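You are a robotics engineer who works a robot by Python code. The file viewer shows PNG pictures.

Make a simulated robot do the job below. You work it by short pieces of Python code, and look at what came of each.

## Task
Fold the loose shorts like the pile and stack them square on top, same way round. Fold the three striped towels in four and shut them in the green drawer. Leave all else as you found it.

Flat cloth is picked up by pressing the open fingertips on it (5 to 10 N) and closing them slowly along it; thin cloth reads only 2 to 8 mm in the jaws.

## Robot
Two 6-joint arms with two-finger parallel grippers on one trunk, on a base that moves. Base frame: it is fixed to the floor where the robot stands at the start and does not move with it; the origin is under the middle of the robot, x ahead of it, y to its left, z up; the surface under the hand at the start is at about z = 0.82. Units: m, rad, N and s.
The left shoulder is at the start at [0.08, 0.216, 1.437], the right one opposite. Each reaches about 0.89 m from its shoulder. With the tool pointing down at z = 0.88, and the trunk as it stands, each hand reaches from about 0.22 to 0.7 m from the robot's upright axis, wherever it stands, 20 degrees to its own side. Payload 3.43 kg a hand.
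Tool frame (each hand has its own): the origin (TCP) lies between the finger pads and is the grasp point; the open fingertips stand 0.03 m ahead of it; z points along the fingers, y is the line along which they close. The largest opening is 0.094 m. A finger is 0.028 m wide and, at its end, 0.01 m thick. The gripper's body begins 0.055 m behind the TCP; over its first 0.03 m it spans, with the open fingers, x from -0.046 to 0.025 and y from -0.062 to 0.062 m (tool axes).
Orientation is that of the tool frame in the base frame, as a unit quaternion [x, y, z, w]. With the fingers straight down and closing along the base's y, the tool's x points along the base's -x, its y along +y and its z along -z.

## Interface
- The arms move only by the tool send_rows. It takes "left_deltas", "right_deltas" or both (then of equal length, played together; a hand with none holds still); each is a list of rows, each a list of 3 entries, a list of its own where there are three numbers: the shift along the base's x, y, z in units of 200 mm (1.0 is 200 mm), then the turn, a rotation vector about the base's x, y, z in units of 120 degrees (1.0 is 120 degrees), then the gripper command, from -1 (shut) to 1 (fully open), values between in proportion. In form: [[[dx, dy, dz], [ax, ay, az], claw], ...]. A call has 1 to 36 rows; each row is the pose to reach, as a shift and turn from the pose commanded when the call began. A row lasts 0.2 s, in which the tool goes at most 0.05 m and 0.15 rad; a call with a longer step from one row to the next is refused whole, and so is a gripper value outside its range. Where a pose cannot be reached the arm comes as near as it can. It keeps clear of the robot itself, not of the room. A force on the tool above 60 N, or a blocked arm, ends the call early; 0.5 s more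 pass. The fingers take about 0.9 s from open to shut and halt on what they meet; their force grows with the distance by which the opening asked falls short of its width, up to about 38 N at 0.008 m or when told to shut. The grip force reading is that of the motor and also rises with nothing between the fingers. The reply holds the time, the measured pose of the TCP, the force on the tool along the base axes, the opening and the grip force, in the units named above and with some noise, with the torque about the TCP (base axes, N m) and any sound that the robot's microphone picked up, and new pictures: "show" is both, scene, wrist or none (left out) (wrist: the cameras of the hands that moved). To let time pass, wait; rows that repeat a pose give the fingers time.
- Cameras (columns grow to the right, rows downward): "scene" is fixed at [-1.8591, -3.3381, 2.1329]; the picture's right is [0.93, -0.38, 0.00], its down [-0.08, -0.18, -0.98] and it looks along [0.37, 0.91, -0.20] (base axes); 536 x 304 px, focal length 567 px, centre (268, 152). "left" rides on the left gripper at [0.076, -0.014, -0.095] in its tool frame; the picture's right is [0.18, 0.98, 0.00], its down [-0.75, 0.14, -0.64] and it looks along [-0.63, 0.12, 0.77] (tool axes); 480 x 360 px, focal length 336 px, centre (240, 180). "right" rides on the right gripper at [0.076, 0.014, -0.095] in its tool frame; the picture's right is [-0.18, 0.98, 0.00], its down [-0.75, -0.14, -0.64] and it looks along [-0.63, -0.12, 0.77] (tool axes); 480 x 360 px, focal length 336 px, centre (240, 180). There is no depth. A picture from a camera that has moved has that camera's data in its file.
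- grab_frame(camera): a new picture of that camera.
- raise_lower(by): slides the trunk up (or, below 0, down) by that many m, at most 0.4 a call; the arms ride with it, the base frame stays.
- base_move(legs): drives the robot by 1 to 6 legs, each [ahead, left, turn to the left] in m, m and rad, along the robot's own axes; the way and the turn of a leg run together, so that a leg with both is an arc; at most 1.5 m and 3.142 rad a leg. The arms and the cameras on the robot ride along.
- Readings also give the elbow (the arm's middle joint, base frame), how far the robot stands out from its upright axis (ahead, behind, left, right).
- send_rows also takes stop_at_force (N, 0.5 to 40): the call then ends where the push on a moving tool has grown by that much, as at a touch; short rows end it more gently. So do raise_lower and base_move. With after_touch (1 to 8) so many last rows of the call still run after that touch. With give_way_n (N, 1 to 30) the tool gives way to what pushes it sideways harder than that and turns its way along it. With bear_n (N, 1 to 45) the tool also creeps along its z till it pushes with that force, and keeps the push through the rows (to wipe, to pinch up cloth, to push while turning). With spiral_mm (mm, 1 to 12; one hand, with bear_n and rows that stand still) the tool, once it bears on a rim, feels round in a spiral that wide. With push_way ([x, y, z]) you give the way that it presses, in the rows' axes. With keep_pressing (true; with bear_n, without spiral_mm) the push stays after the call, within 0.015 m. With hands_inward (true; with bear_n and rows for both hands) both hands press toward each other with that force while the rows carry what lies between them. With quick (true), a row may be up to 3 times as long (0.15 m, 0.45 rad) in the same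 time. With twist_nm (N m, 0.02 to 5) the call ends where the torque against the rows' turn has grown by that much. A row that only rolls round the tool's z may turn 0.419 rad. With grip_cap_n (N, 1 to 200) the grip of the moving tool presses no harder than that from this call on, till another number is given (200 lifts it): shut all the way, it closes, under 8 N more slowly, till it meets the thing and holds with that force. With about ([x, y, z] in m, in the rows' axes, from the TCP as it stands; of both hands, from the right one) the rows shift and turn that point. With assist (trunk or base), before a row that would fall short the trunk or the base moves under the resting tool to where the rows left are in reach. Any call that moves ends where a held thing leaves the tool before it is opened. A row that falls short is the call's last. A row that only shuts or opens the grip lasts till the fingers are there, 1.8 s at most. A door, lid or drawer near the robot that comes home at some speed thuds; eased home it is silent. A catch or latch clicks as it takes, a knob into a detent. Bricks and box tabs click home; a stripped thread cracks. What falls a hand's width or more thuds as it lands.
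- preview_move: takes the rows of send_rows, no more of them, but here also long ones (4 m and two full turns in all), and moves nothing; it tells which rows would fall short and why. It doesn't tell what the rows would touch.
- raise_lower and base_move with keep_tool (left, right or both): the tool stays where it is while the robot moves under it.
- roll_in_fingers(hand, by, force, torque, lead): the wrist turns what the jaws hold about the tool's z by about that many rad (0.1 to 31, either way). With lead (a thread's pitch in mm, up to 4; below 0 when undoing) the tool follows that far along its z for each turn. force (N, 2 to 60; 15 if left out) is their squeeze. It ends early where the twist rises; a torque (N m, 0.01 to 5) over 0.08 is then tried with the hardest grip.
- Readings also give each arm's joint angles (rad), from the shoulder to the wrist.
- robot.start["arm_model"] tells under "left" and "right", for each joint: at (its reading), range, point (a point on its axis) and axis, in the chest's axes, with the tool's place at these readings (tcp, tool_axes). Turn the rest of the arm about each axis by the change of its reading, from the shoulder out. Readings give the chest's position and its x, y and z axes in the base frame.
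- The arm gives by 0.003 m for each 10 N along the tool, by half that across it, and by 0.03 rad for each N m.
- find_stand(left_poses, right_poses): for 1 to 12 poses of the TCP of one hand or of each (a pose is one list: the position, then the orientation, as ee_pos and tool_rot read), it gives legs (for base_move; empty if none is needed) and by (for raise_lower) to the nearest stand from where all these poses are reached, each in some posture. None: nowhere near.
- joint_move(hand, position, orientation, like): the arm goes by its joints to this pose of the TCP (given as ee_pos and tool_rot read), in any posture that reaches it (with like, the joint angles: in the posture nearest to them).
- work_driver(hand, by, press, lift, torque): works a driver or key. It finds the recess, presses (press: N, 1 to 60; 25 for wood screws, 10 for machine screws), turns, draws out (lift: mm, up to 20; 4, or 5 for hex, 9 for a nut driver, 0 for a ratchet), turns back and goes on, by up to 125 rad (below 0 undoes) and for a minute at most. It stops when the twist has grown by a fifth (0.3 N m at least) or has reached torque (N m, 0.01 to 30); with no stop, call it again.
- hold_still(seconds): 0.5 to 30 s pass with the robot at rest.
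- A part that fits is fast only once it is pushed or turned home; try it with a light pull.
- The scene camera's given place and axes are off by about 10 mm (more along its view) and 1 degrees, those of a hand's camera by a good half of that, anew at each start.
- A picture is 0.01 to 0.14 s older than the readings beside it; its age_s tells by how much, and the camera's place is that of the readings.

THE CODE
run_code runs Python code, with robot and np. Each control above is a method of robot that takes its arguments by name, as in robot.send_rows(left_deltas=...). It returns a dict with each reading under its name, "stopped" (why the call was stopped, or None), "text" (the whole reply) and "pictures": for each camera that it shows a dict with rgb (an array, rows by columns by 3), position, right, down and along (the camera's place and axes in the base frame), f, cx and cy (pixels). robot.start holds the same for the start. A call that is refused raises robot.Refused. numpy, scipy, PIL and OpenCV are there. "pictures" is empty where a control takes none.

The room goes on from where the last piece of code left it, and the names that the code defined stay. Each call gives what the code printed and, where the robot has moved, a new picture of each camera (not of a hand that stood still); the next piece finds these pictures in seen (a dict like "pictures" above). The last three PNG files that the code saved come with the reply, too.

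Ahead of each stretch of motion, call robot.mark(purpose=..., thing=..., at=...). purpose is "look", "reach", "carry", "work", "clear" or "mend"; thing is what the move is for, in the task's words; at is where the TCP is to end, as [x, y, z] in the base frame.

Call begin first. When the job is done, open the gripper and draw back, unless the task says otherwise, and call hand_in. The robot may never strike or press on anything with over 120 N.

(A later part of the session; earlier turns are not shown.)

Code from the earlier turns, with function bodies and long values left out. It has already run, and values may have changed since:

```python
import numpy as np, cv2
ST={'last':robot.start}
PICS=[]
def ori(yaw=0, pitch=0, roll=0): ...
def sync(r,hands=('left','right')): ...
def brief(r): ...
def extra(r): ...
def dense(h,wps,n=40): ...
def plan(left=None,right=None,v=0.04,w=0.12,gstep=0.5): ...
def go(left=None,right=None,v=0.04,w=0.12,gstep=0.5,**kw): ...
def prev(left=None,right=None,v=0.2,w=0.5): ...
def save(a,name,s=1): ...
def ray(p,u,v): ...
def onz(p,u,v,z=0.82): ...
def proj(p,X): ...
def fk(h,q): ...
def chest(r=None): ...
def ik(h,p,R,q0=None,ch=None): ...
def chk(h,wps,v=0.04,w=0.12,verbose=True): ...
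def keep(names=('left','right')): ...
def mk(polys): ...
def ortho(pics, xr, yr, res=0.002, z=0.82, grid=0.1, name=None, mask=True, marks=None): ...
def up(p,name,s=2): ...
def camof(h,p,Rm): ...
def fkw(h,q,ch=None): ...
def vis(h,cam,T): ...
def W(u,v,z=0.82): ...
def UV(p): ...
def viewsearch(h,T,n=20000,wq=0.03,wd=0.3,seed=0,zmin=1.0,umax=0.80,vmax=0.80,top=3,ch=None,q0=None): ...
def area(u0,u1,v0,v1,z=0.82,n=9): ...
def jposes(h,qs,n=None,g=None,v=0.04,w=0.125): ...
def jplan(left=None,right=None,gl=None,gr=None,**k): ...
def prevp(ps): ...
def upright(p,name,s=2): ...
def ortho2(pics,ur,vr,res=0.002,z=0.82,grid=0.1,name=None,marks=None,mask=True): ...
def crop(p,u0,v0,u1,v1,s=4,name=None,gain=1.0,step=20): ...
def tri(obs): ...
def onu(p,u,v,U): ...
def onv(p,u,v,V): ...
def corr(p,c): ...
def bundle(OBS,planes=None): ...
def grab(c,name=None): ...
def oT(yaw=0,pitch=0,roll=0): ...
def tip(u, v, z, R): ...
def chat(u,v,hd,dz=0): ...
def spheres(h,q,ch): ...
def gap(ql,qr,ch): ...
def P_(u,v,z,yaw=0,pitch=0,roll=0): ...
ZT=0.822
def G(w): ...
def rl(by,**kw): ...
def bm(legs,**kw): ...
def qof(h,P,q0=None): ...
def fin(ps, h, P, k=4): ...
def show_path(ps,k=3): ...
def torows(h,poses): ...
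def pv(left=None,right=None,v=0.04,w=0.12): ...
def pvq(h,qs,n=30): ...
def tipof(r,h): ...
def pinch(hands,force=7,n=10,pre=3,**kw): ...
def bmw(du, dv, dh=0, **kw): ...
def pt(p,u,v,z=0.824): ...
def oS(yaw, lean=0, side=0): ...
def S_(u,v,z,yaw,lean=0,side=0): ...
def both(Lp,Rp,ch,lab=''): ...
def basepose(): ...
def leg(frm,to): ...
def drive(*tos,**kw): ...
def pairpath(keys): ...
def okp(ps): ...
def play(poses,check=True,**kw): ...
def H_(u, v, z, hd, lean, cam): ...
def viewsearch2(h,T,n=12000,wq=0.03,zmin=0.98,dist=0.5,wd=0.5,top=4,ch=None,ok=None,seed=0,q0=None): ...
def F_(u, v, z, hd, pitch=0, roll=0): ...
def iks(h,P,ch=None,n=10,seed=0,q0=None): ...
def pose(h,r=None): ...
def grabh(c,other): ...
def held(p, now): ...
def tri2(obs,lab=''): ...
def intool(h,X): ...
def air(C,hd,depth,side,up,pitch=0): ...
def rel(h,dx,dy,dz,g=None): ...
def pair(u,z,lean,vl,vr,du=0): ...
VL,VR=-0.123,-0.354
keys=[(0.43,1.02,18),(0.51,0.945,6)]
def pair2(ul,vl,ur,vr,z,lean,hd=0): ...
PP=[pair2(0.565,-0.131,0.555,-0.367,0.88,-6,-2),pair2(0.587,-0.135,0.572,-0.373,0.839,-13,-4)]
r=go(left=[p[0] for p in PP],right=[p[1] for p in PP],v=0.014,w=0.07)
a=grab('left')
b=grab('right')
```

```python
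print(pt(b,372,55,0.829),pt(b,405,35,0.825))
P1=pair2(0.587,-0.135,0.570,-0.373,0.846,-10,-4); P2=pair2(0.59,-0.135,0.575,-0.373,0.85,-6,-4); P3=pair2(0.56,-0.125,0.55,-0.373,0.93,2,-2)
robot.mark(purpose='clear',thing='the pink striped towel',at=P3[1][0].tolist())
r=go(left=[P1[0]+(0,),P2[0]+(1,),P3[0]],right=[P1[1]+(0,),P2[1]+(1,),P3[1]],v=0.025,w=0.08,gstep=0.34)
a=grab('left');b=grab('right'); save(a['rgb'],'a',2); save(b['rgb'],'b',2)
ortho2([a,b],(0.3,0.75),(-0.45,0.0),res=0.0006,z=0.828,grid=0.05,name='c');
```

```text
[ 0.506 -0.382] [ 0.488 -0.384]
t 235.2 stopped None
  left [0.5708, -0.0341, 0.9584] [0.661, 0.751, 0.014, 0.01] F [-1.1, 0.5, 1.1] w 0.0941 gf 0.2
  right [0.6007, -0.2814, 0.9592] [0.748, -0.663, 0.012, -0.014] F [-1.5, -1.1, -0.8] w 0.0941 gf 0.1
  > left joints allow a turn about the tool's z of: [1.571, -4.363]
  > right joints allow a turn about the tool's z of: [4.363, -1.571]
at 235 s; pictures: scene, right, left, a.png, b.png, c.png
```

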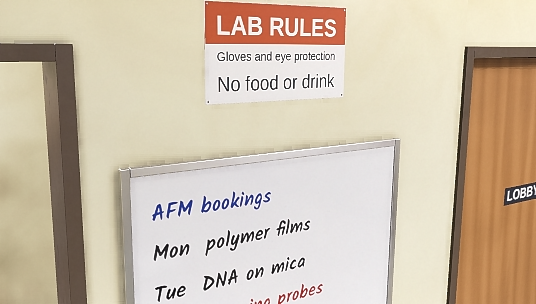

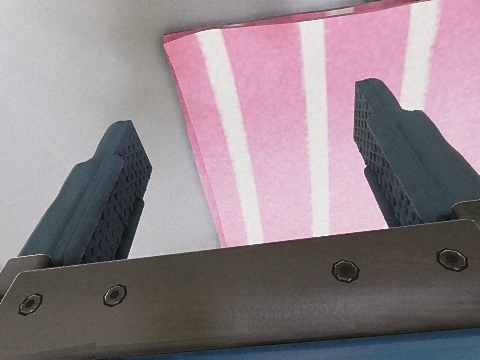

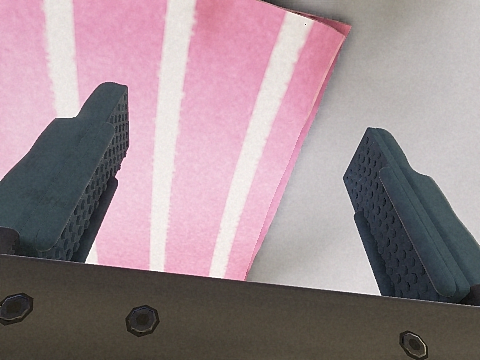

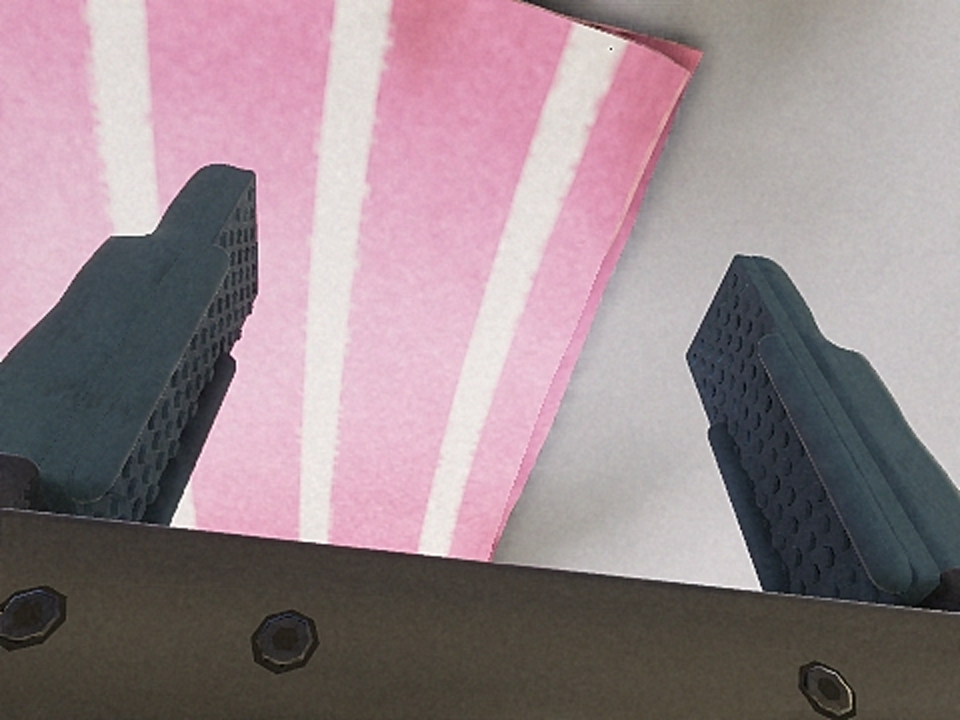

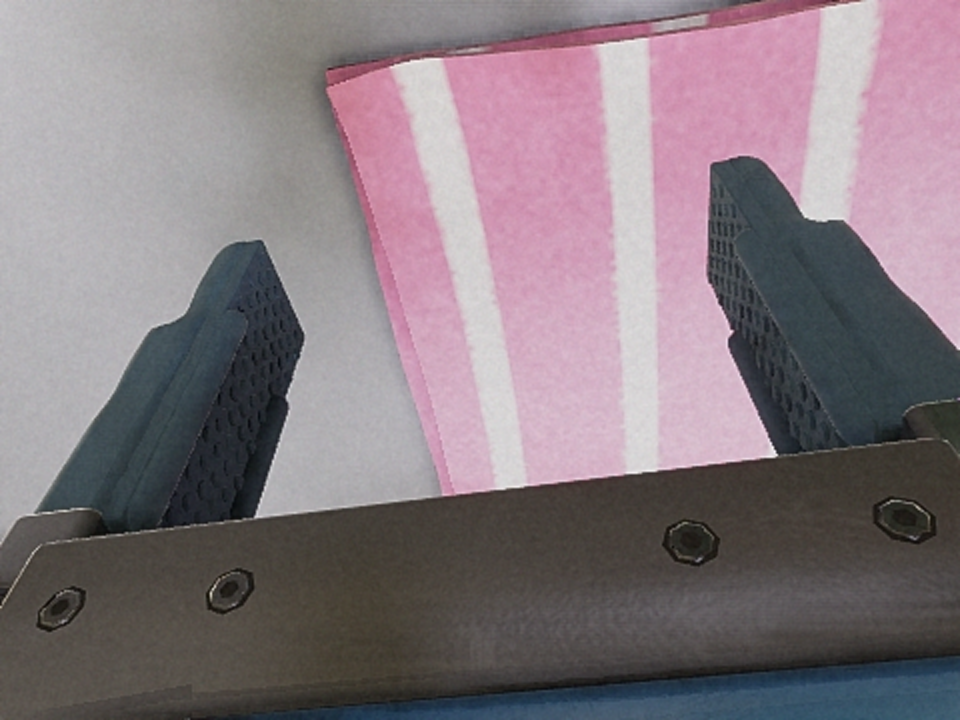

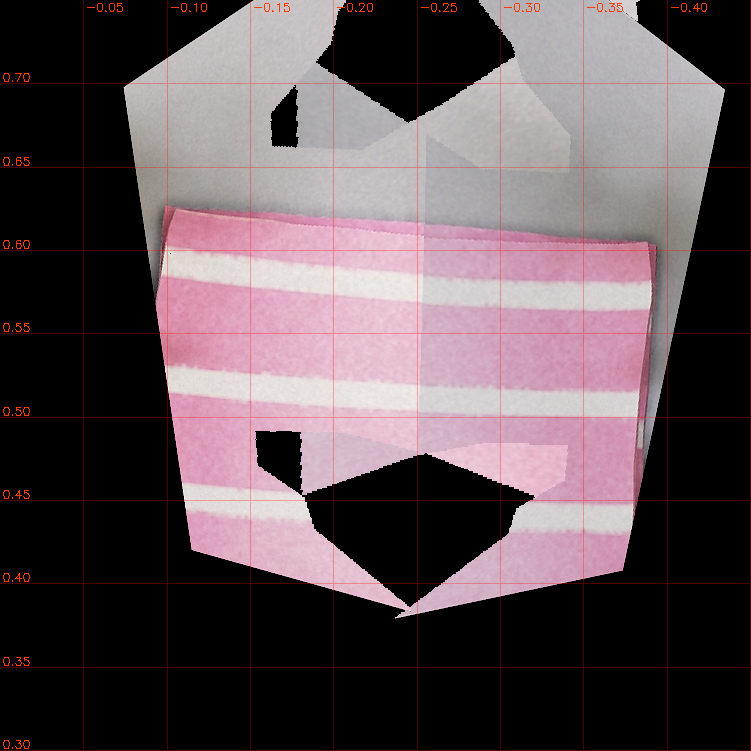

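```python
robot.mark(purpose='reach',thing='the green drawer (handle)',at=W(0.0,0.17,0.80).tolist())
r=drive((-0.12,-0.33,45))
a=grab('left');b=grab('right')
print(ST['last']['left_joint angles'])
LP=H_(0.03,0.17,0.79,15,70,1); print([np.round(q,2).tolist() for q in iks('left',LP)])
for u in(0.21,0.05,-0.12): print([np.round(q,2).tolist() for q in iks('left',H_(u,0.175,0.73,0,70,1),n=3)])
ortho2([a,b],(0.0,0.7),(-0.4,0.5),res=0.001,z=0.824,grid=0.05,name='c');
```

```text
t 237.8 stopped None
  left [0.1835, 0.201, 0.9579] [0.321, 0.947, 0.015, 0.003] F [-0.4, 0.5, 1.4] w 0.0941 gf 0.1
  right [0.3798, 0.0487, 0.9588] [0.946, -0.323, 0.006, -0.017] F [1.1, -1.9, 0.4] w 0.0941 gf 0.1
base [-0.067, -0.3431, 0.955] chest [-0.0642, -0.3441, 1.3767]
base uvh [-0.118 -0.33  45.608]
[-0.202, 0.496, 0.0, 1.471, -0.01, -1.934, -1.407]
[[0.64, -0.23, 0.0, 1.45, -1.79, 1.09, -0.23], [0.64, -0.23, 0.0, 1.45, 1.35, -1.09, 2.91]]
[[0.17, 0.29, 0.0, 0.6, -1.48, 0.89, -0.61]]
[[0.62, 0.05, 0.0, 0.93, -1.79, 1.26, -0.53]]
[[1.17, 0.13, 0.0, 0.84, -2.08, 1.67, -0.71]]
at 238 s; pictures: scene, right, left, c.png
```

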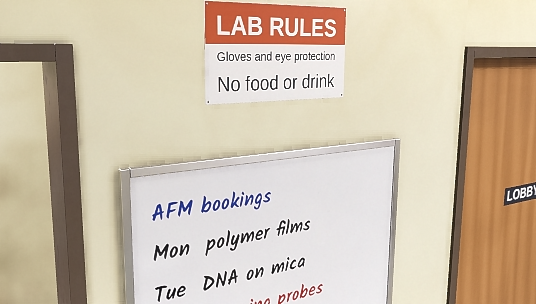

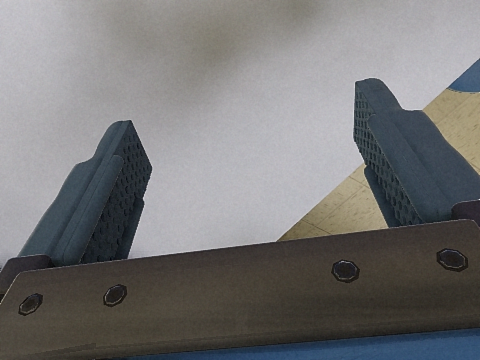

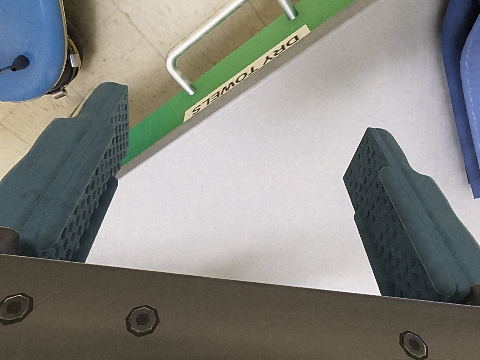

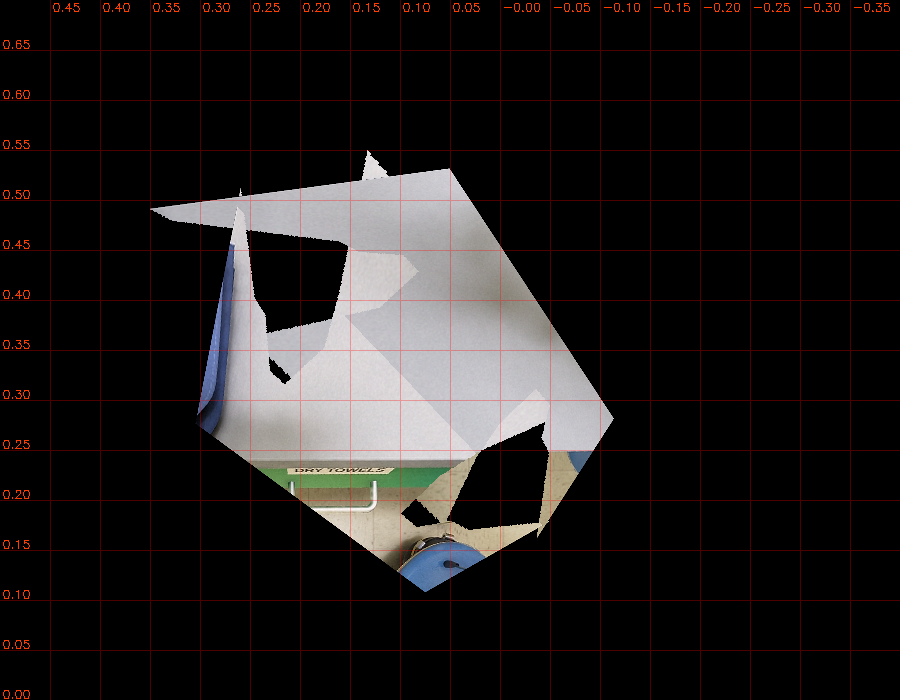

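```python
d0=a; crop(a,140,0,340,140,5,'c',1.0,10)
LP=H_(0.08,0.135,0.775,-8,68,-1); s=iks('left',LP); print([np.round(q,2).tolist() for q in s])
for u in(0.21,0.05,-0.12): print([np.round(q,2).tolist() for q in iks('left',H_(u,0.135,0.715,0,70,-1),n=3)])
ps=jplan(left=[[0.2,0.05,0,1.75,0.5,-1.5,-0.9],s[0]],gl=G(0.06)); fin(ps,'left',LP); show_path(ps,2); prevp(ps)
```

```text
[[0.5, -0.06, 0.0, 1.26, 1.25, -1.32, -0.3], [0.5, -0.06, 0.0, 1.26, -1.89, 1.32, 2.84]]
[[0.1, 0.21, 0.0, 0.65, 1.74, -0.84, -0.65], [0.1, 0.21, 0.0, 0.65, -1.41, 0.84, 2.49]]
[[0.6, -0.03, 0.0, 0.96, 1.38, -1.23, -0.57], [0.6, -0.03, 0.0, 0.96, -1.76, 1.23, 2.57]]
[[1.23, 0.05, 0.0, 0.87, 1.02, -1.69, -0.76], [1.23, 0.05, 0.0, 0.87, -2.12, 1.69, 2.38]]
left 21 [[0.2, 0.18, 0.91], [0.17, 0.18, 0.88], [0.15, 0.18, 0.87], [0.13, 0.18, 0.86], [0.11, 0.18, 0.85], [0.11, 0.17, 0.83], [0.1, 0.15, 0.81], [0.1, 0.15, 0.8], [0.09, 0.14, 0.79], [0.09, 0.14, 0.78], [0.08, 0.14, 0.78]]
every row is in reach
at 238 s; pictures: scene, c.png
```

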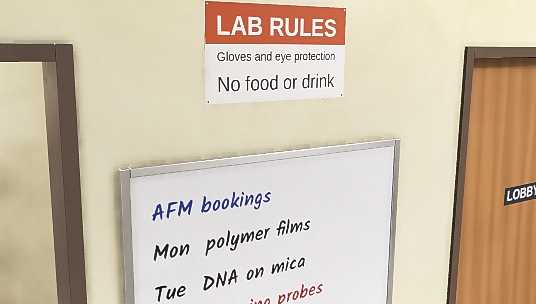

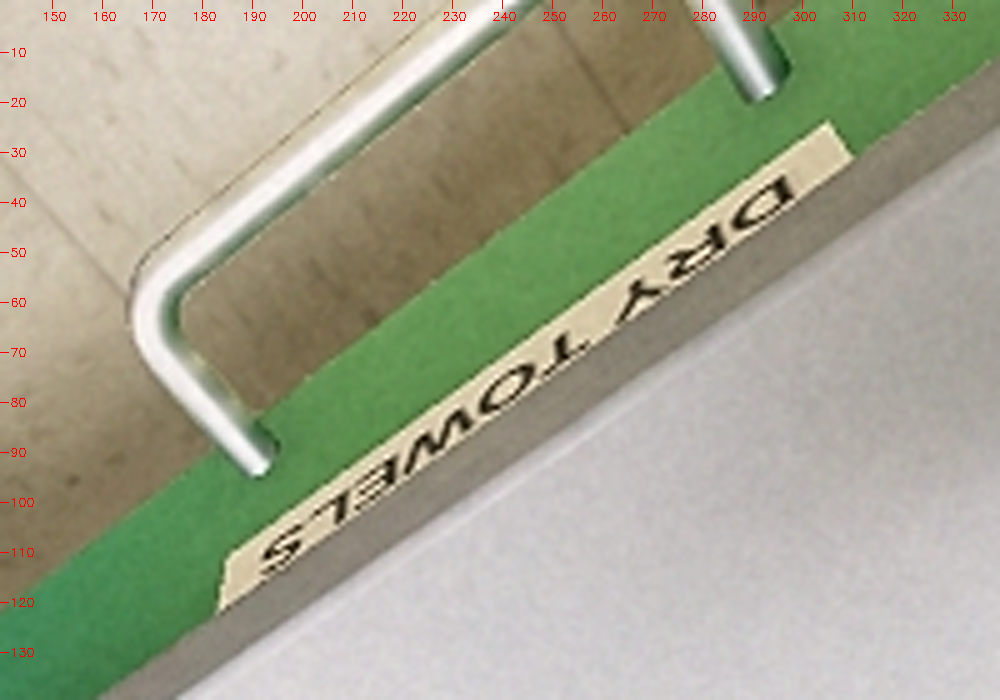

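```python
r=play(ps); d1=grab('left'); save(d1['rgb'],'a',2); crop(d1,180,20,420,220,4,'c',1.3,10)
```

```text
t 242.6 stopped None
  left [0.0293, 0.1444, 0.7871] [0.594, -0.58, 0.39, -0.398] F [-1.4, -2.5, 0.5] w 0.0601 gf 0.0
  right [0.3789, 0.0479, 0.9595] [0.946, -0.323, 0.006, -0.017] F [1.3, -2.1, -0.3] w 0.0941 gf 0.1
  > left joints allow a turn about the tool's z of: [2.618, -3.316]
at 243 s; pictures: scene, left, a.png, c.png
```

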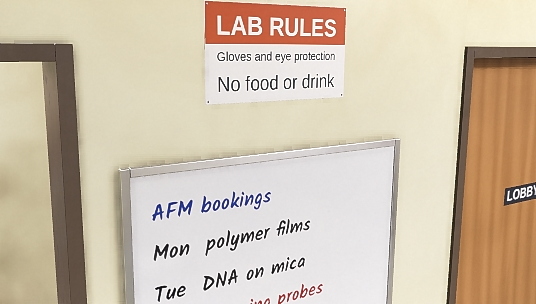

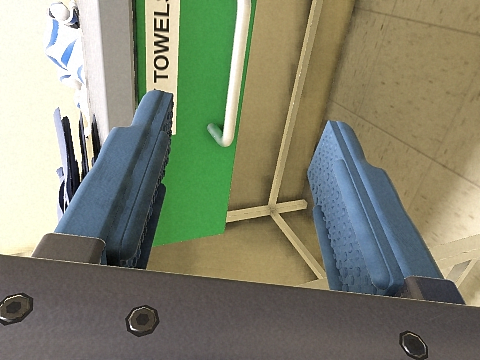

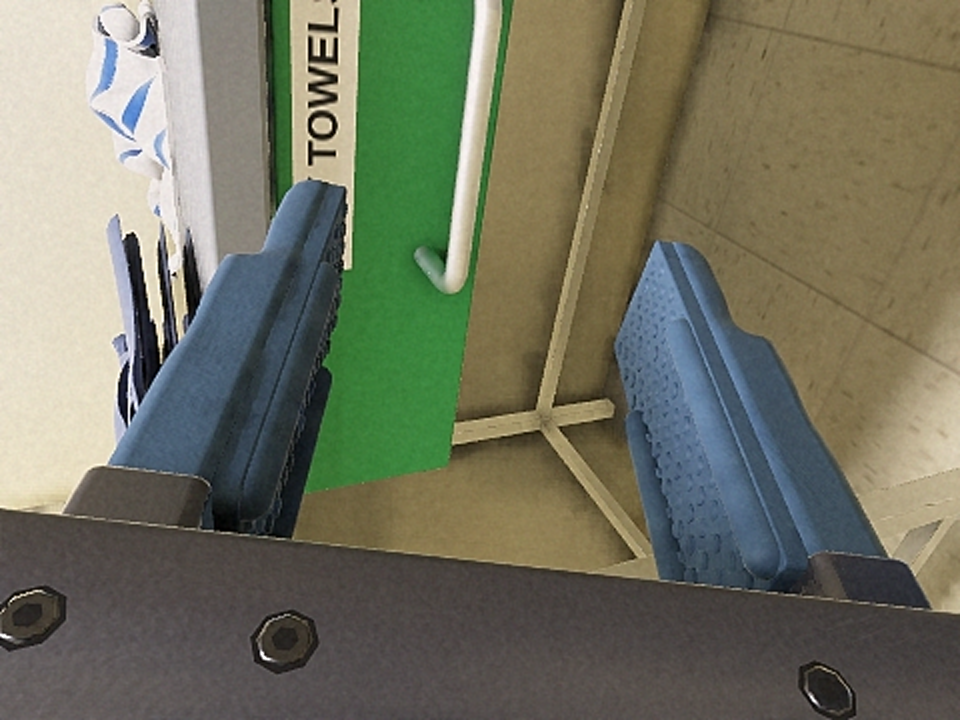

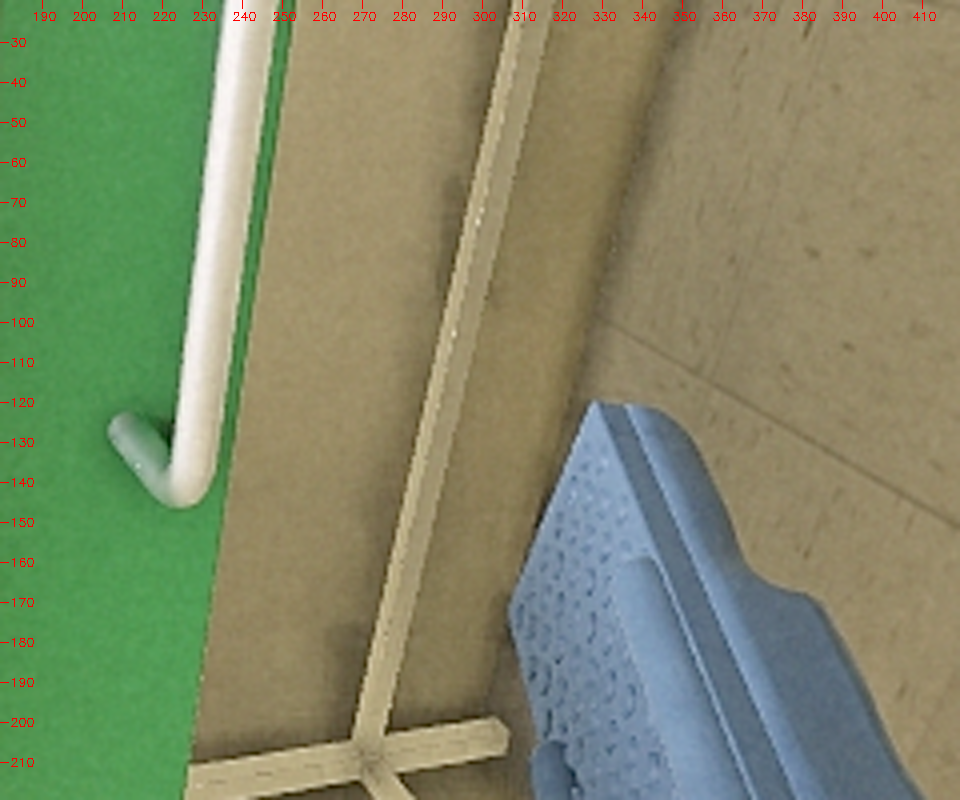

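```python
M=tri2([(d0,292.5,14),(d1,211,127.5)],'left mount'); Lb=tri2([(d0,305,24),(d1,176,134)],'label')
U0=UV(M)[0]
for uv in[(191,90)]: print('right mount',onu(d0,*uv,U0))
for uv in[(243,0),(230,130),(234,80)]: 
    X=onz(d1,*uv,M[2]); print('bar d1',np.round(UV(X),4))
for uv in[(200,35),(235,4),(176,54)]:
    X=onz(d0,*uv,M[2]); print('bar d0',np.round(UV(X),4))
for uv in[(224,233),(256,0),(155,245),(137,50),(131,50)]: print('front',onu(d1,*uv,U0))
print(onu(PICS[14],173,224,U0))
```

```text
left mount [0.2463 0.2095 0.7252] [[0.2, -0.4], [-0.1, -0.4]]
label [0.2482 0.2145 0.7589] [[0.6, -1.3], [-0.3, -1.1]]
right mount [0.246 0.091 0.728]
bar d1 [0.2076 0.0952]
bar d1 [0.202  0.1917]
bar d1 [0.2062 0.1509]
bar d0 [0.2116 0.1319]
bar d0 [0.2099 0.1729]
bar d0 [0.2113 0.1027]
front [0.246 0.353 0.695]
front [0.246 0.098 0.696]
front [0.246 0.351 0.779]
front [0.246 0.141 0.792]
front [0.246 0.141 0.796]
[ 0.246 -0.055  0.696]
at 243 s; pictures: none, as the robot has not moved
```

```python
G1=H_(0.17,0.15,0.731,0,82,-1); G2=H_(0.229,0.15,0.7232,0,82,-1)
print([np.round(q,2).tolist() for q in iks('left',G2,n=2)],[np.round(q,2).tolist() for q in iks('left',H_(-0.11,0.15,0.7232,0,82,-1),n=2)])
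robot.mark(purpose='reach',thing='the green drawer (handle)',at=G2[0].tolist())
r=go(left=[G1+(G(0.04),),G2],v=[0.03,0.015],quiet=True)
r=go(left=[G2+(-1,),G2,G2],gstep=0.3)
a=grab('left'); save(a['rgb'],'a',2)
```

```text
[] []
Traceback (most recent call last):
  File "code93", line 5, in <module>
    r=go(left=[G1+(G(0.04),),G2],v=[0.03,0.015],quiet=True)
  File "code2", line 71, in go
    return play(plan(left,right,v,w,gstep),**kw)
  File "code61", line 10, in play
    if not ok: raise RuntimeError('NOT PLAYED: '+t)
               ^^^^^^^^^^^^^^^^^^^^^^^^^^^^^^^^^^^^
RuntimeError: NOT PLAYED: left hand would fall short: row 5, 6, 7, 8 (row 5: the arm is stretched; short by 0.015 m and 0.0 rad; the last pose is in reach with the trunk moved by -0.1 m; with assist the robot looks for a place from which the rows are in reach)
at 243 s; pictures: scene
```

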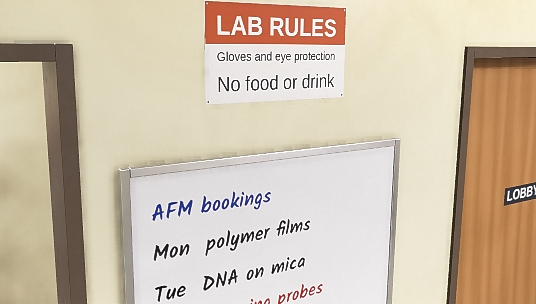

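```python
r=rl(-0.04)
G1=H_(0.17,0.15,0.735,0,74,-1); G2=H_(0.229,0.15,0.7205,0,74,-1)
print([np.round(q,2).tolist() for q in iks('left',G2,n=2)],[np.round(q,2).tolist() for q in iks('left',H_(-0.11,0.15,0.7205,0,74,-1),n=2)])
r=go(left=[G1+(G(0.04),),G2],v=[0.03,0.015],quiet=True)
r=go(left=[G2+(-1,),G2,G2],gstep=0.3)
a=grab('left'); save(a['rgb'],'a',2)
```

```text
t 243.7 stopped None
  left [0.0289, 0.1442, 0.747] [0.594, -0.581, 0.39, -0.397] F [0.2, -2.2, 1.9] w 0.0601 gf 0.1
  right [0.3787, 0.0476, 0.9199] [0.946, -0.323, 0.006, -0.017] F [0.7, -1.1, 0.2] w 0.0941 gf 0.1
[[0.1, 0.19, 0.0, 0.81, 1.7, -0.85, -0.52]] [[1.18, 0.01, 0.0, 1.04, 1.12, -1.77, -0.62]]
t 247.9 stopped None
  left [0.1734, 0.1796, 0.7261] [0.611, -0.517, 0.389, -0.455] F [-2.8, -3.7, -3.0] w 0.0097 gf 37.9
  right [0.3791, 0.0488, 0.9191] [0.946, -0.323, 0.006, -0.017] F [0.3, -1.5, 0.2] w 0.0941 gf 0.0
  > left joints allow a turn about the tool's z of: [2.443, -3.491]
at 248 s; pictures: scene, right, left, a.png
```

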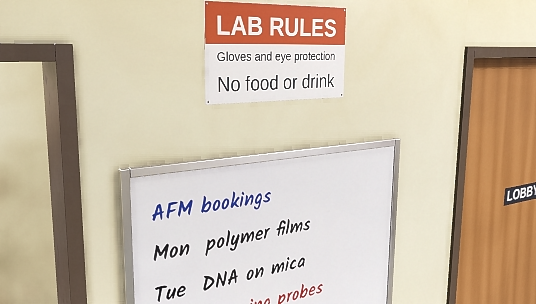

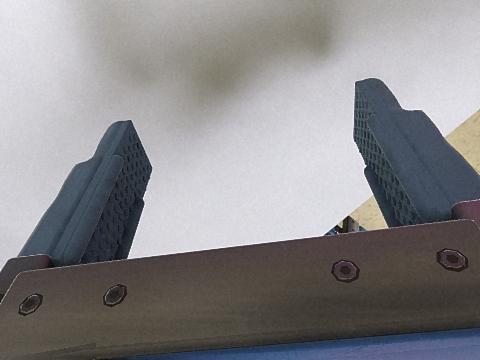

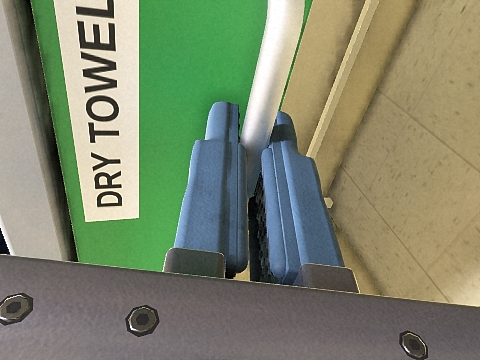

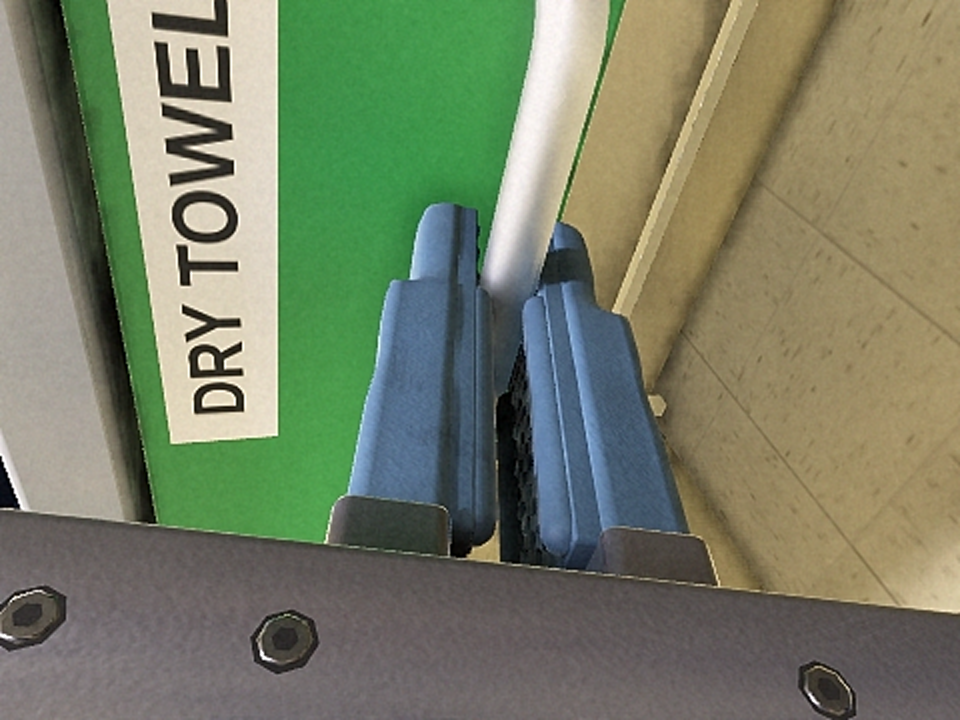

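```python
robot.mark(purpose='work',thing='the green drawer (pull it open)',at=H_(-0.09,0.15,0.7205,0,74,-1)[0].tolist())
r=go(left=[H_(0.219,0.15,0.7215,0,74,-1),H_(0.05,0.15,0.7215,0,74,-1)],v=[0.004,0.014])
print(tipof(r,'left'))
if r['stopped'] is None and r['left_width']>0.006 and np.linalg.norm(r['left_force'])<25:
    r=go(left=[H_(-0.12,0.15,0.7215,0,74,-1)],v=0.005,stop_at_force=14); print(tipof(r,'left'))
a=grab('left'); b=grab('right'); save(b['rgb'],'b',2)
```

```text
t 251.5 stopped None
  left [0.0019, 0.1507, 0.7262] [0.607, -0.521, 0.394, -0.453] F [9.7, -5.4, -7.9] w 0.0097 gf 38.2
  right [0.3799, 0.0485, 0.9185] [0.946, -0.323, 0.005, -0.017] F [0.3, -1.6, 1.1] w 0.0941 gf 0.0
  > left joints allow a turn about the tool's z of: [2.443, -3.491]
[0.0544 0.1482 0.7178]
t 257.6 stopped stopped in row 28 (left hand): the force on the tool changed by as much as was asked; the commanded pose now lies on the row's line, as far along as the tool got
  left [-0.1228, 0.1298, 0.7262] [0.607, -0.519, 0.395, -0.454] F [3.9, -3.8, 1.1] w 0.0097 gf 37.2
  right [0.3788, 0.0486, 0.9186] [0.946, -0.323, 0.005, -0.017] F [0.5, -1.4, 0.1] w 0.0941 gf 0.1
  > left joints allow a turn about the tool's z of: [2.269, -3.491]
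  > stopped in row 28 (left hand): the force on the tool changed by as much as was asked; the commanded pose now lies on the row's line, as far along as the tool got
[-0.072   0.1472  0.7179]
at 258 s; pictures: scene, left, b.png
```

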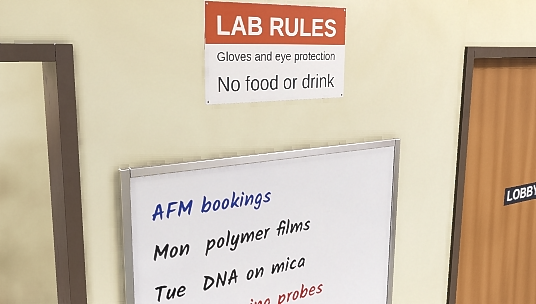

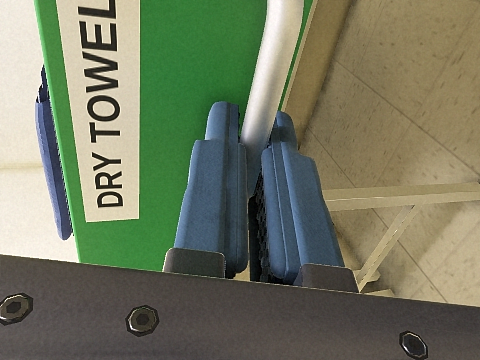

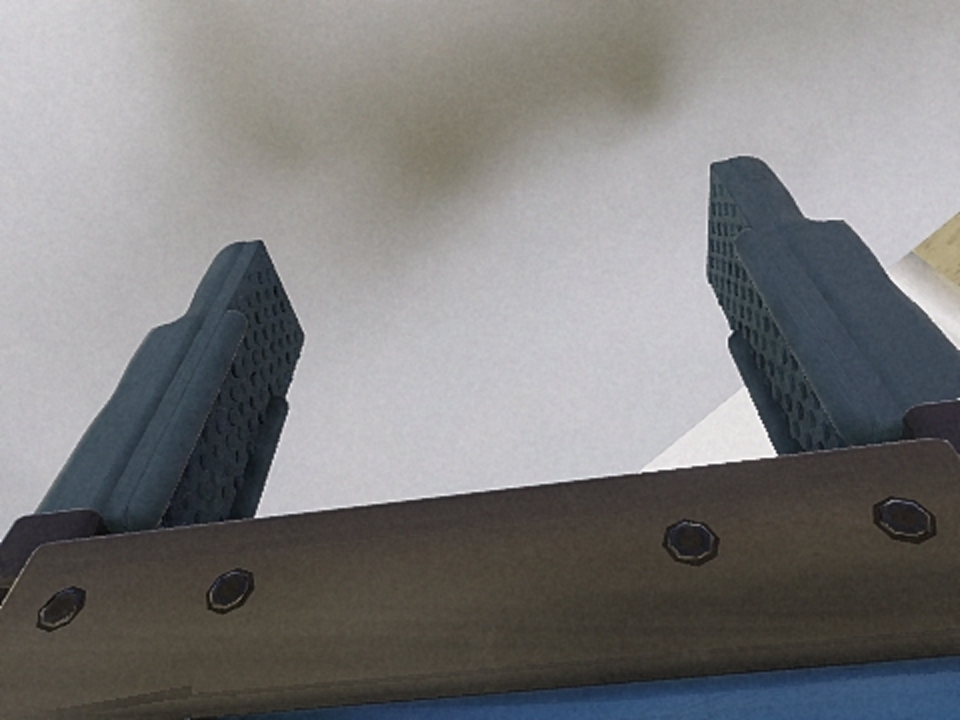

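```python
HANDLE_OPEN=tipof(r,'left')
robot.mark(purpose='clear',thing='the green drawer (handle)',at=H_(0.06,0.05,0.96,86,10,1)[0].tolist())
p0=H_(-0.072,0.148,0.7215,0,74,-1); p1=H_(-0.125,0.148,0.735,0,72,-1); p2=H_(-0.12,0.13,0.84,0,55,-1)
r=go(left=[p0+(G(0.045),),p1,p2+(G(0.07),)],v=[0.02,0.02,0.035],gstep=0.35,quiet=True)
LV=S_(-0.01,0.10,0.98,0,10,12); s=iks('left',LV); print([np.round(q,2).tolist() for q in s])
ps=jplan(left=[s[0]],gl=1); fin(ps,'left',LV); show_path(ps,2)
r=play(ps); d2=grab('left'); up(d2,'a',2)
```

```text
Traceback (most recent call last):
  File "code96", line 5, in <module>
    r=go(left=[p0+(G(0.045),),p1,p2+(G(0.07),)],v=[0.02,0.02,0.035],gstep=0.35,quiet=True)
  File "code2", line 71, in go
    return play(plan(left,right,v,w,gstep),**kw)
  File "code61", line 10, in play
    if not ok: raise RuntimeError('NOT PLAYED: '+t)
               ^^^^^^^^^^^^^^^^^^^^^^^^^^^^^^^^^^^^
RuntimeError: NOT PLAYED: left hand would fall short: row 10 (row 10: the arm would meet the robot's body; short by 0.017 m and 0.035 rad; the last pose is in reach with the trunk moved by 0.1 m; with assist the robot looks for a place from which the rows are in reach)
at 258 s; pictures: scene
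```

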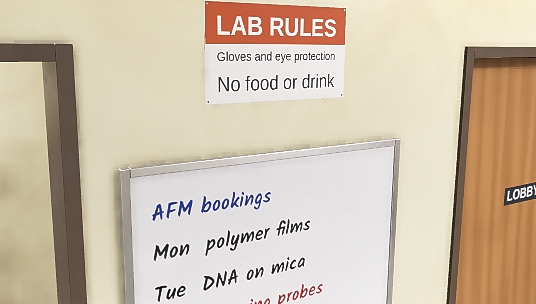

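```python
p1=H_(-0.12,0.148,0.733,0,74,-1)
r=go(left=[p0+(G(0.045),),p1],v=[0.02,0.02],gstep=0.35,quiet=True)
r=rl(0.11)
LV=S_(-0.01,0.10,0.99,0,8,10); s=iks('left',LV); print([np.round(q,2).tolist() for q in s])
ps=jplan(left=[s[0]],gl=1); fin(ps,'left',LV); show_path(ps,2)
r=play(ps); d2=grab('left'); up(d2,'a',2); b=grab('right'); up(b,'b',2)
```

```text
t 261.6 stopped None
  left [-0.172, 0.1226, 0.8519] [0.607, -0.517, 0.391, -0.459] F [-1.2, -1.0, 2.0] w 0.0454 gf 0.1
  right [0.3786, 0.0477, 1.0287] [0.946, -0.323, 0.006, -0.017] F [1.2, -0.2, -0.3] w 0.0941 gf 0.0
[[0.01, -0.21, 0.0, 2.33, -0.02, -1.9, -0.8]]
left 17 [[-0.11, 0.14, 0.84], [-0.1, 0.13, 0.84], [-0.08, 0.12, 0.84], [-0.07, 0.12, 0.85], [-0.06, 0.11, 0.86], [-0.05, 0.11, 0.88], [-0.04, 0.11, 0.91], [-0.02, 0.11, 0.94], [-0.01, 0.1, 0.99]]
t 265.5 stopped None
  left [-0.028, 0.0908, 1.0204] [-0.084, 0.99, 0.094, 0.061] F [-2.1, 0.4, 2.0] w 0.0914 gf 0.0
  right [0.3788, 0.0475, 1.0294] [0.946, -0.323, 0.005, -0.018] F [1.5, -0.9, -1.0] w 0.0941 gf 0.1
  > left joints allow a turn about the tool's z of: [2.094, -3.665]
at 265 s; pictures: scene, right, left, a.png, b.png
```

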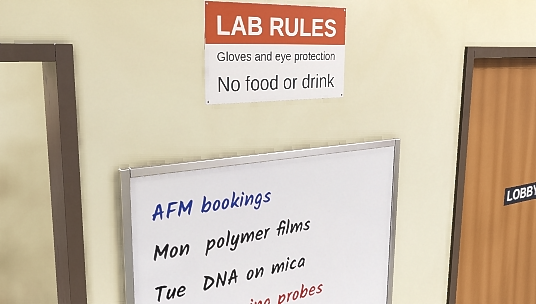

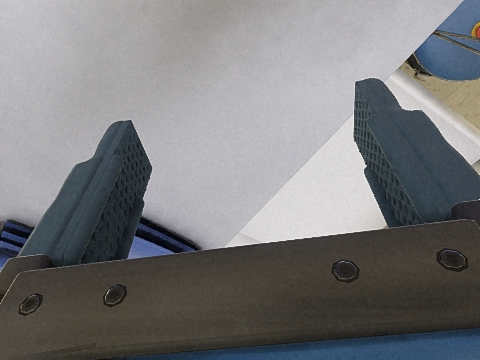

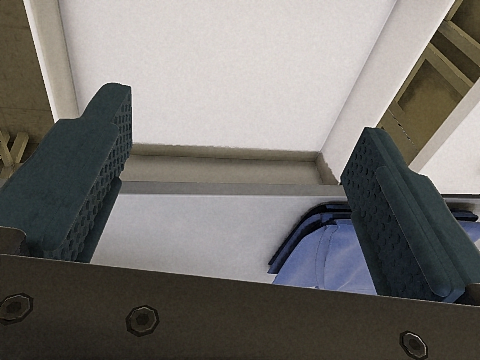

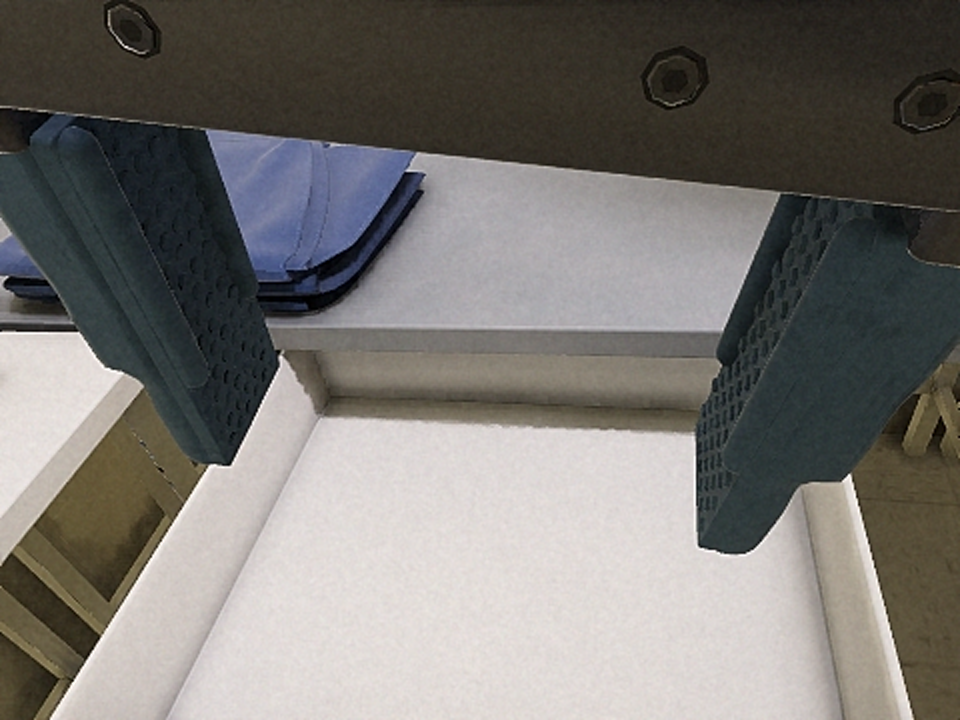

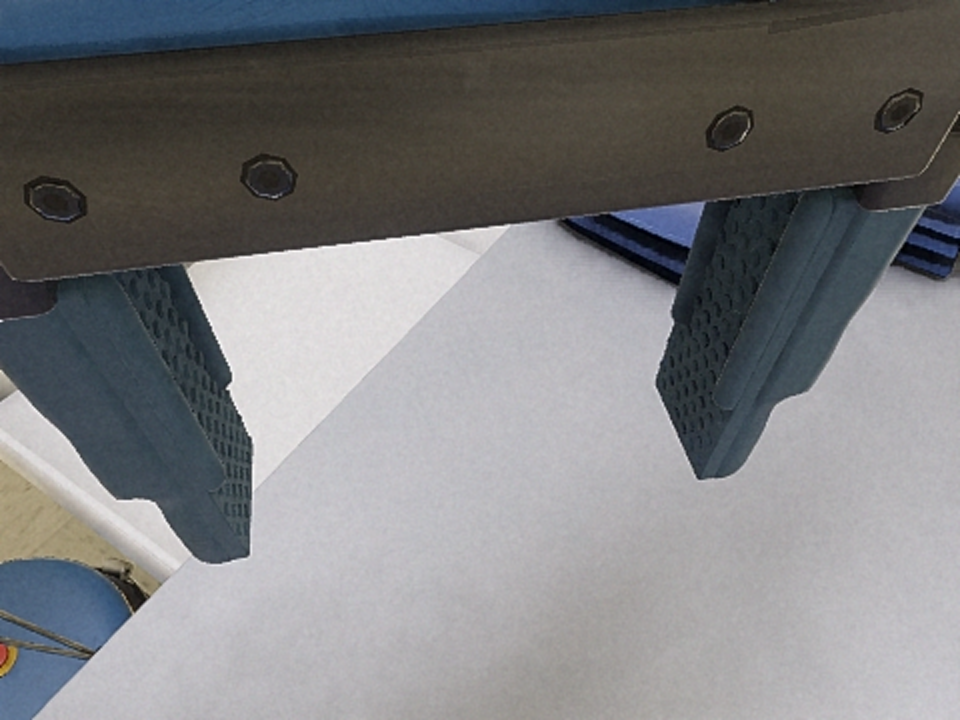

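```python
for z in(0.70,0.71):
    print(z,[pt(d2,*uv,z) for uv in[(318,153),(393,0),(78,117),(60,0),(133,156)]], [pt(b,*uv,z) for uv in[(262,242),(245,231)]])
print('rim',[pt(d2,*uv,0.785) for uv in[(55,118),(27,0),(455,0)]])
robot.mark(purpose='reach',thing='the pink striped towel (middle line)',at=H_(0.39,-0.23,0.92,86,0,1)[0].tolist())
r=drive((-0.10,-0.32,33))
HL=H_(0.39,-0.232,0.93,86,0,1); HR=H_(0.585,-0.244,0.93,86,0,-1)
sl=iks('left',HL); sr=iks('right',HR); print(np.round(sl[0],2),np.round(sr[0],2),gap(sl[0],sr[0],chest()))
print(iks('left',H_(0.39,-0.232,ZT,86,0,1),n=2),iks('right',H_(0.585,-0.244,ZT,86,0,-1),n=2,q0=sr[0]))
ps=jplan(left=[sl[0]],right=[sr[0]],gl=G(0.06),gr=G(0.06)); fin(ps,'left',HL); fin(ps,'right',HR); show_path(ps,2); prevp(ps)
```

```text
0.7 [array([0.272, 0.343]), array([0.016, 0.336]), array([ 0.226, -0.039]), array([ 0.072, -0.036]), array([0.298, 0.031])] [array([0.117, 0.341]), array([0.162, 0.333])]
0.71 [array([0.263, 0.335]), array([0.013, 0.329]), array([ 0.218, -0.037]), array([ 0.068, -0.033]), array([0.288, 0.032])] [array([0.124, 0.331]), array([0.168, 0.323])]
rim [array([ 0.16, -0.04]), array([ 0.039, -0.039]), array([-0.019,  0.341])]
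t 267.2 stopped None
  left [0.0842, 0.0857, 1.02] [0.024, 0.994, 0.086, 0.07] F [-0.4, 0.3, 2.7] w 0.0914 gf 0.0
  right [0.4719, -0.0464, 1.0288] [0.905, -0.426, 0.007, -0.016] F [-0.1, -0.5, 0.6] w 0.0941 gf 0.0
base [-0.0477, -0.3322, 0.73] chest [-0.0472, -0.332, 1.4469]
base uvh [-0.099 -0.32  32.928]
[-0.82  0.61  0.    1.07  0.   -1.67  0.18] [ 0.17  0.56  0.    1.14 -0.   -1.7  -2.67] -0.00886943828775294
[array([-8.21758658e-01,  7.47428382e-01,  0.00000000e+00,  4.55348475e-01,
        1.29748981e-04, -1.20132793e+00,  1.77200119e-01])] [array([ 1.70569432e-01,  6.50921444e-01,  0.00000000e+00,  6.39583958e-01,
       -8.46277060e-04, -1.28958880e+00, -2.66734664e+00])]
left 12 [[0.14, 0.07, 0.98], [0.21, 0.04, 0.95], [0.27, 0.0, 0.94], [0.32, -0.05, 0.93], [0.36, -0.12, 0.92], [0.38, -0.19, 0.93]]
right 12 [[0.47, -0.13, 0.99], [0.5, -0.14, 0.98], [0.52, -0.16, 0.97], [0.54, -0.18, 0.96], [0.56, -0.21, 0.95], [0.58, -0.23, 0.94]]
every row is in reach
at 267 s; pictures: scene, right, left
```

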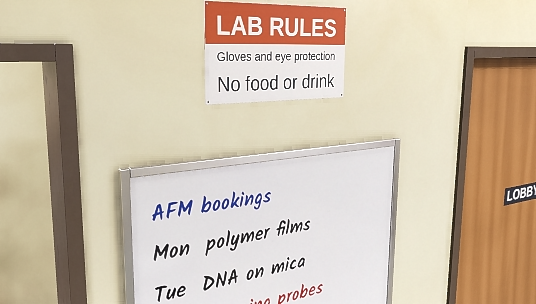

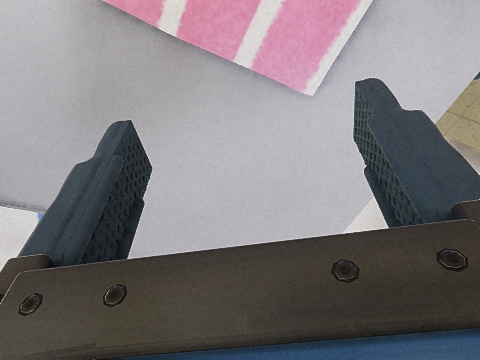

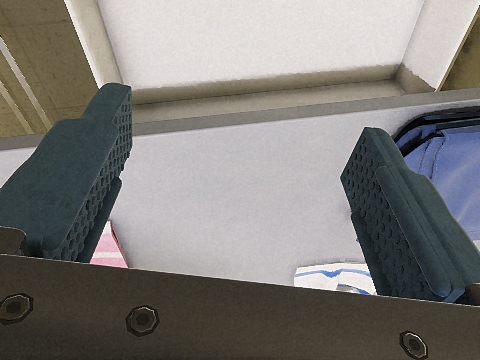

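```python
b0=grab('right'); print('crease left corner',pt(b0,312,95,0.83),pt(b0,375,0,0.83),pt(b0,103,0,0.828))
r=drive((-0.09,-0.39,35))
sl=iks('left',HL); sr=iks('right',HR); print(np.round(sl[0],2),np.round(sr[0],2),gap(sl[0],sr[0],chest()))
print(iks('left',H_(0.39,-0.232,ZT,86,0,1),n=2),iks('right',H_(0.585,-0.244,ZT,86,0,-1),n=2,q0=sr[0]))
ps=jplan(left=[sl[0]],right=[sr[0]],gl=G(0.06),gr=G(0.06)); fin(ps,'left',HL); fin(ps,'right',HR)
r=play(ps); a=grab('left'); b=grab('right')
ortho2([a,b,b0]+[a['i']-k for k in range(1,12) if PICS[a['i']-k]['position'][0]>0.5 and PICS[a['i']-k]['position'][2]>1.04 and abs(PICS[a['i']-k].get('w',0)-0.0941)<0.001],(0.3,0.7),(-0.45,0.0),res=0.0005,z=0.828,grid=0.05,name='c',mask=True);
```

```text
crease left corner [ 0.38 -0.08] [ 0.373 -0.169] [ 0.576 -0.092]
t 268.9 stopped None
  left [0.0891, 0.0191, 1.021] [0.007, 0.994, 0.088, 0.07] F [-0.1, -1.5, 0.1] w 0.0914 gf 0.0
  right [0.4813, -0.099, 1.0298] [0.912, -0.41, 0.006, -0.017] F [0.4, -1.3, 0.4] w 0.0941 gf 0.1
base [-0.0265, -0.3991, 0.765] chest [-0.0276, -0.4037, 1.4469]
base uvh [-0.091 -0.394 34.976]
[-0.72  0.56  0.    1.15  0.   -1.7   0.04] [ 0.09  0.63  0.    1.03 -0.   -1.66 -2.55] 0.011116952863958862
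[array([-0.723069  ,  0.64461412,  0.        ,  0.64795478,  0.00236002,
       -1.29192016,  0.04217992])] [array([ 8.79315758e-02,  8.61754944e-01,  0.00000000e+00,  2.17970196e-01,
       -2.32273005e-03, -1.08055036e+00, -2.54810443e+00])]
t 272.3 stopped None
  left [0.4205, -0.1656, 0.9591] [-0.045, 0.999, -0.002, -0.001] F [0.3, 1.1, 1.7] w 0.0605 gf 0.1
  right [0.6153, -0.1473, 0.9589] [0.999, 0.043, 0.001, -0.001] F [0.7, -1.5, 0.8] w 0.0601 gf 0.0
  > left joints allow a turn about the tool's z of: [2.967, -2.967]
  > right joints allow a turn about the tool's z of: [5.411, -0.349]
at 272 s; pictures: scene, right, left, c.png
```

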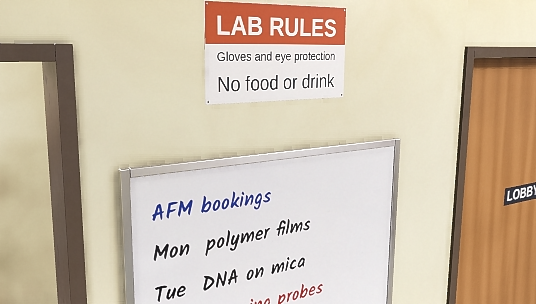

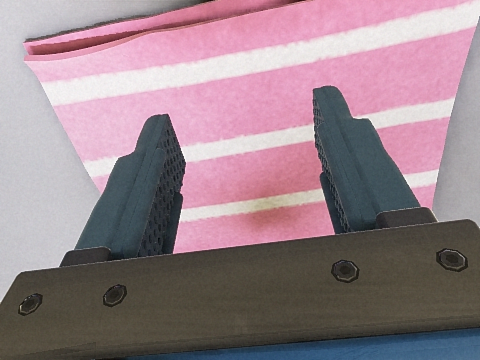

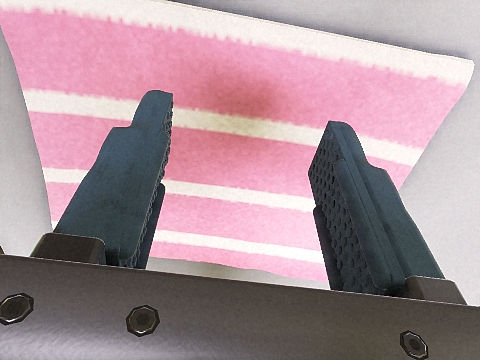

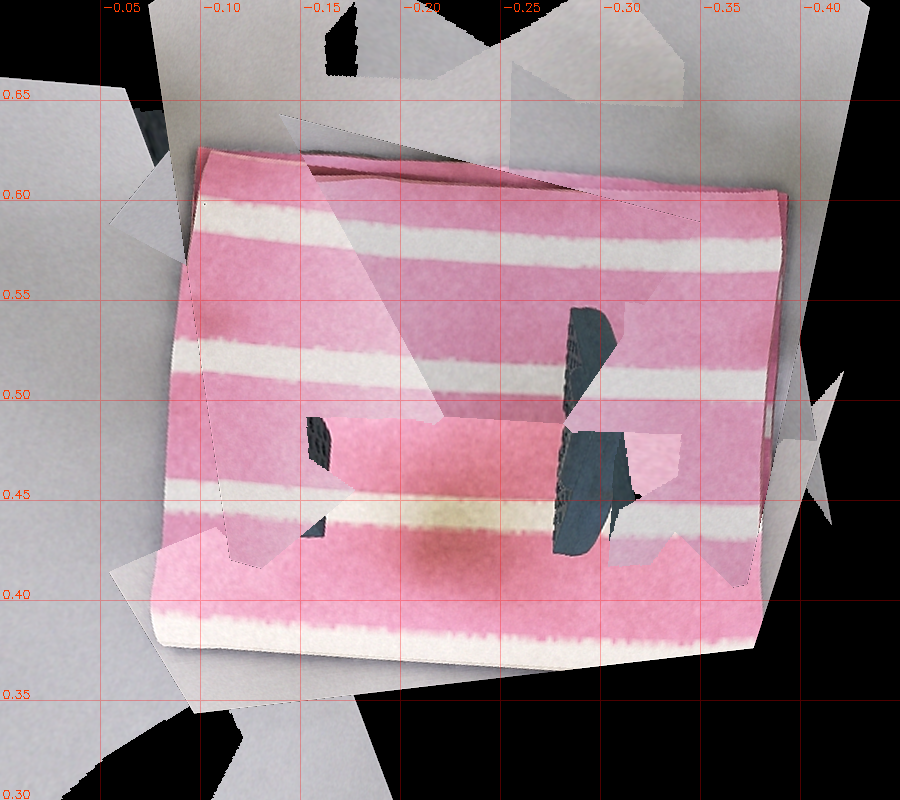

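```python
r=rl(-0.05)
L_=H_(0.398,-0.228,ZT+0.012,85.5,0,1); R_=H_(0.582,-0.243,ZT+0.012,85.5,0,-1)
r=go(left=[L_],right=[R_],v=0.015,quiet=True)
robot.mark(purpose='work',thing='the pink striped towel (pinch the middle line)',at=L_[0].tolist())
r=pinch(['left','right'],force=9,pre=5,n=10)
a=grab('left'); b=grab('right'); save(a['rgb'],'a',2); save(b['rgb'],'b',2)
```

```text
t 273.5 stopped None
  left [0.4201, -0.1664, 0.9094] [-0.045, 0.999, -0.002, -0.001] F [-1.5, 1.8, 1.9] w 0.0605 gf 0.0
  right [0.615, -0.1471, 0.9096] [0.999, 0.043, 0.001, -0.001] F [0.6, -2.0, -0.4] w 0.0601 gf 0.1
t 278.7 stopped None
  left [0.4294, -0.1625, 0.8568] [-0.038, 0.999, 0.001, 0.003] F [0.3, 1.2, 7.4] w 0.0095 gf 37.8
  right [0.6126, -0.1478, 0.8572] [0.999, 0.042, 0.003, 0.001] F [-0.1, -0.3, 9.5] w 0.0101 gf 36.8
  > left joints allow a turn about the tool's z of: [2.967, -2.967]
  > right joints allow a turn about the tool's z of: [5.411, -0.349]
left [ 0.3986 -0.2281  0.8268]
right [ 0.5819 -0.2425  0.8272]
at 279 s; pictures: scene, right, left, a.png, b.png
```

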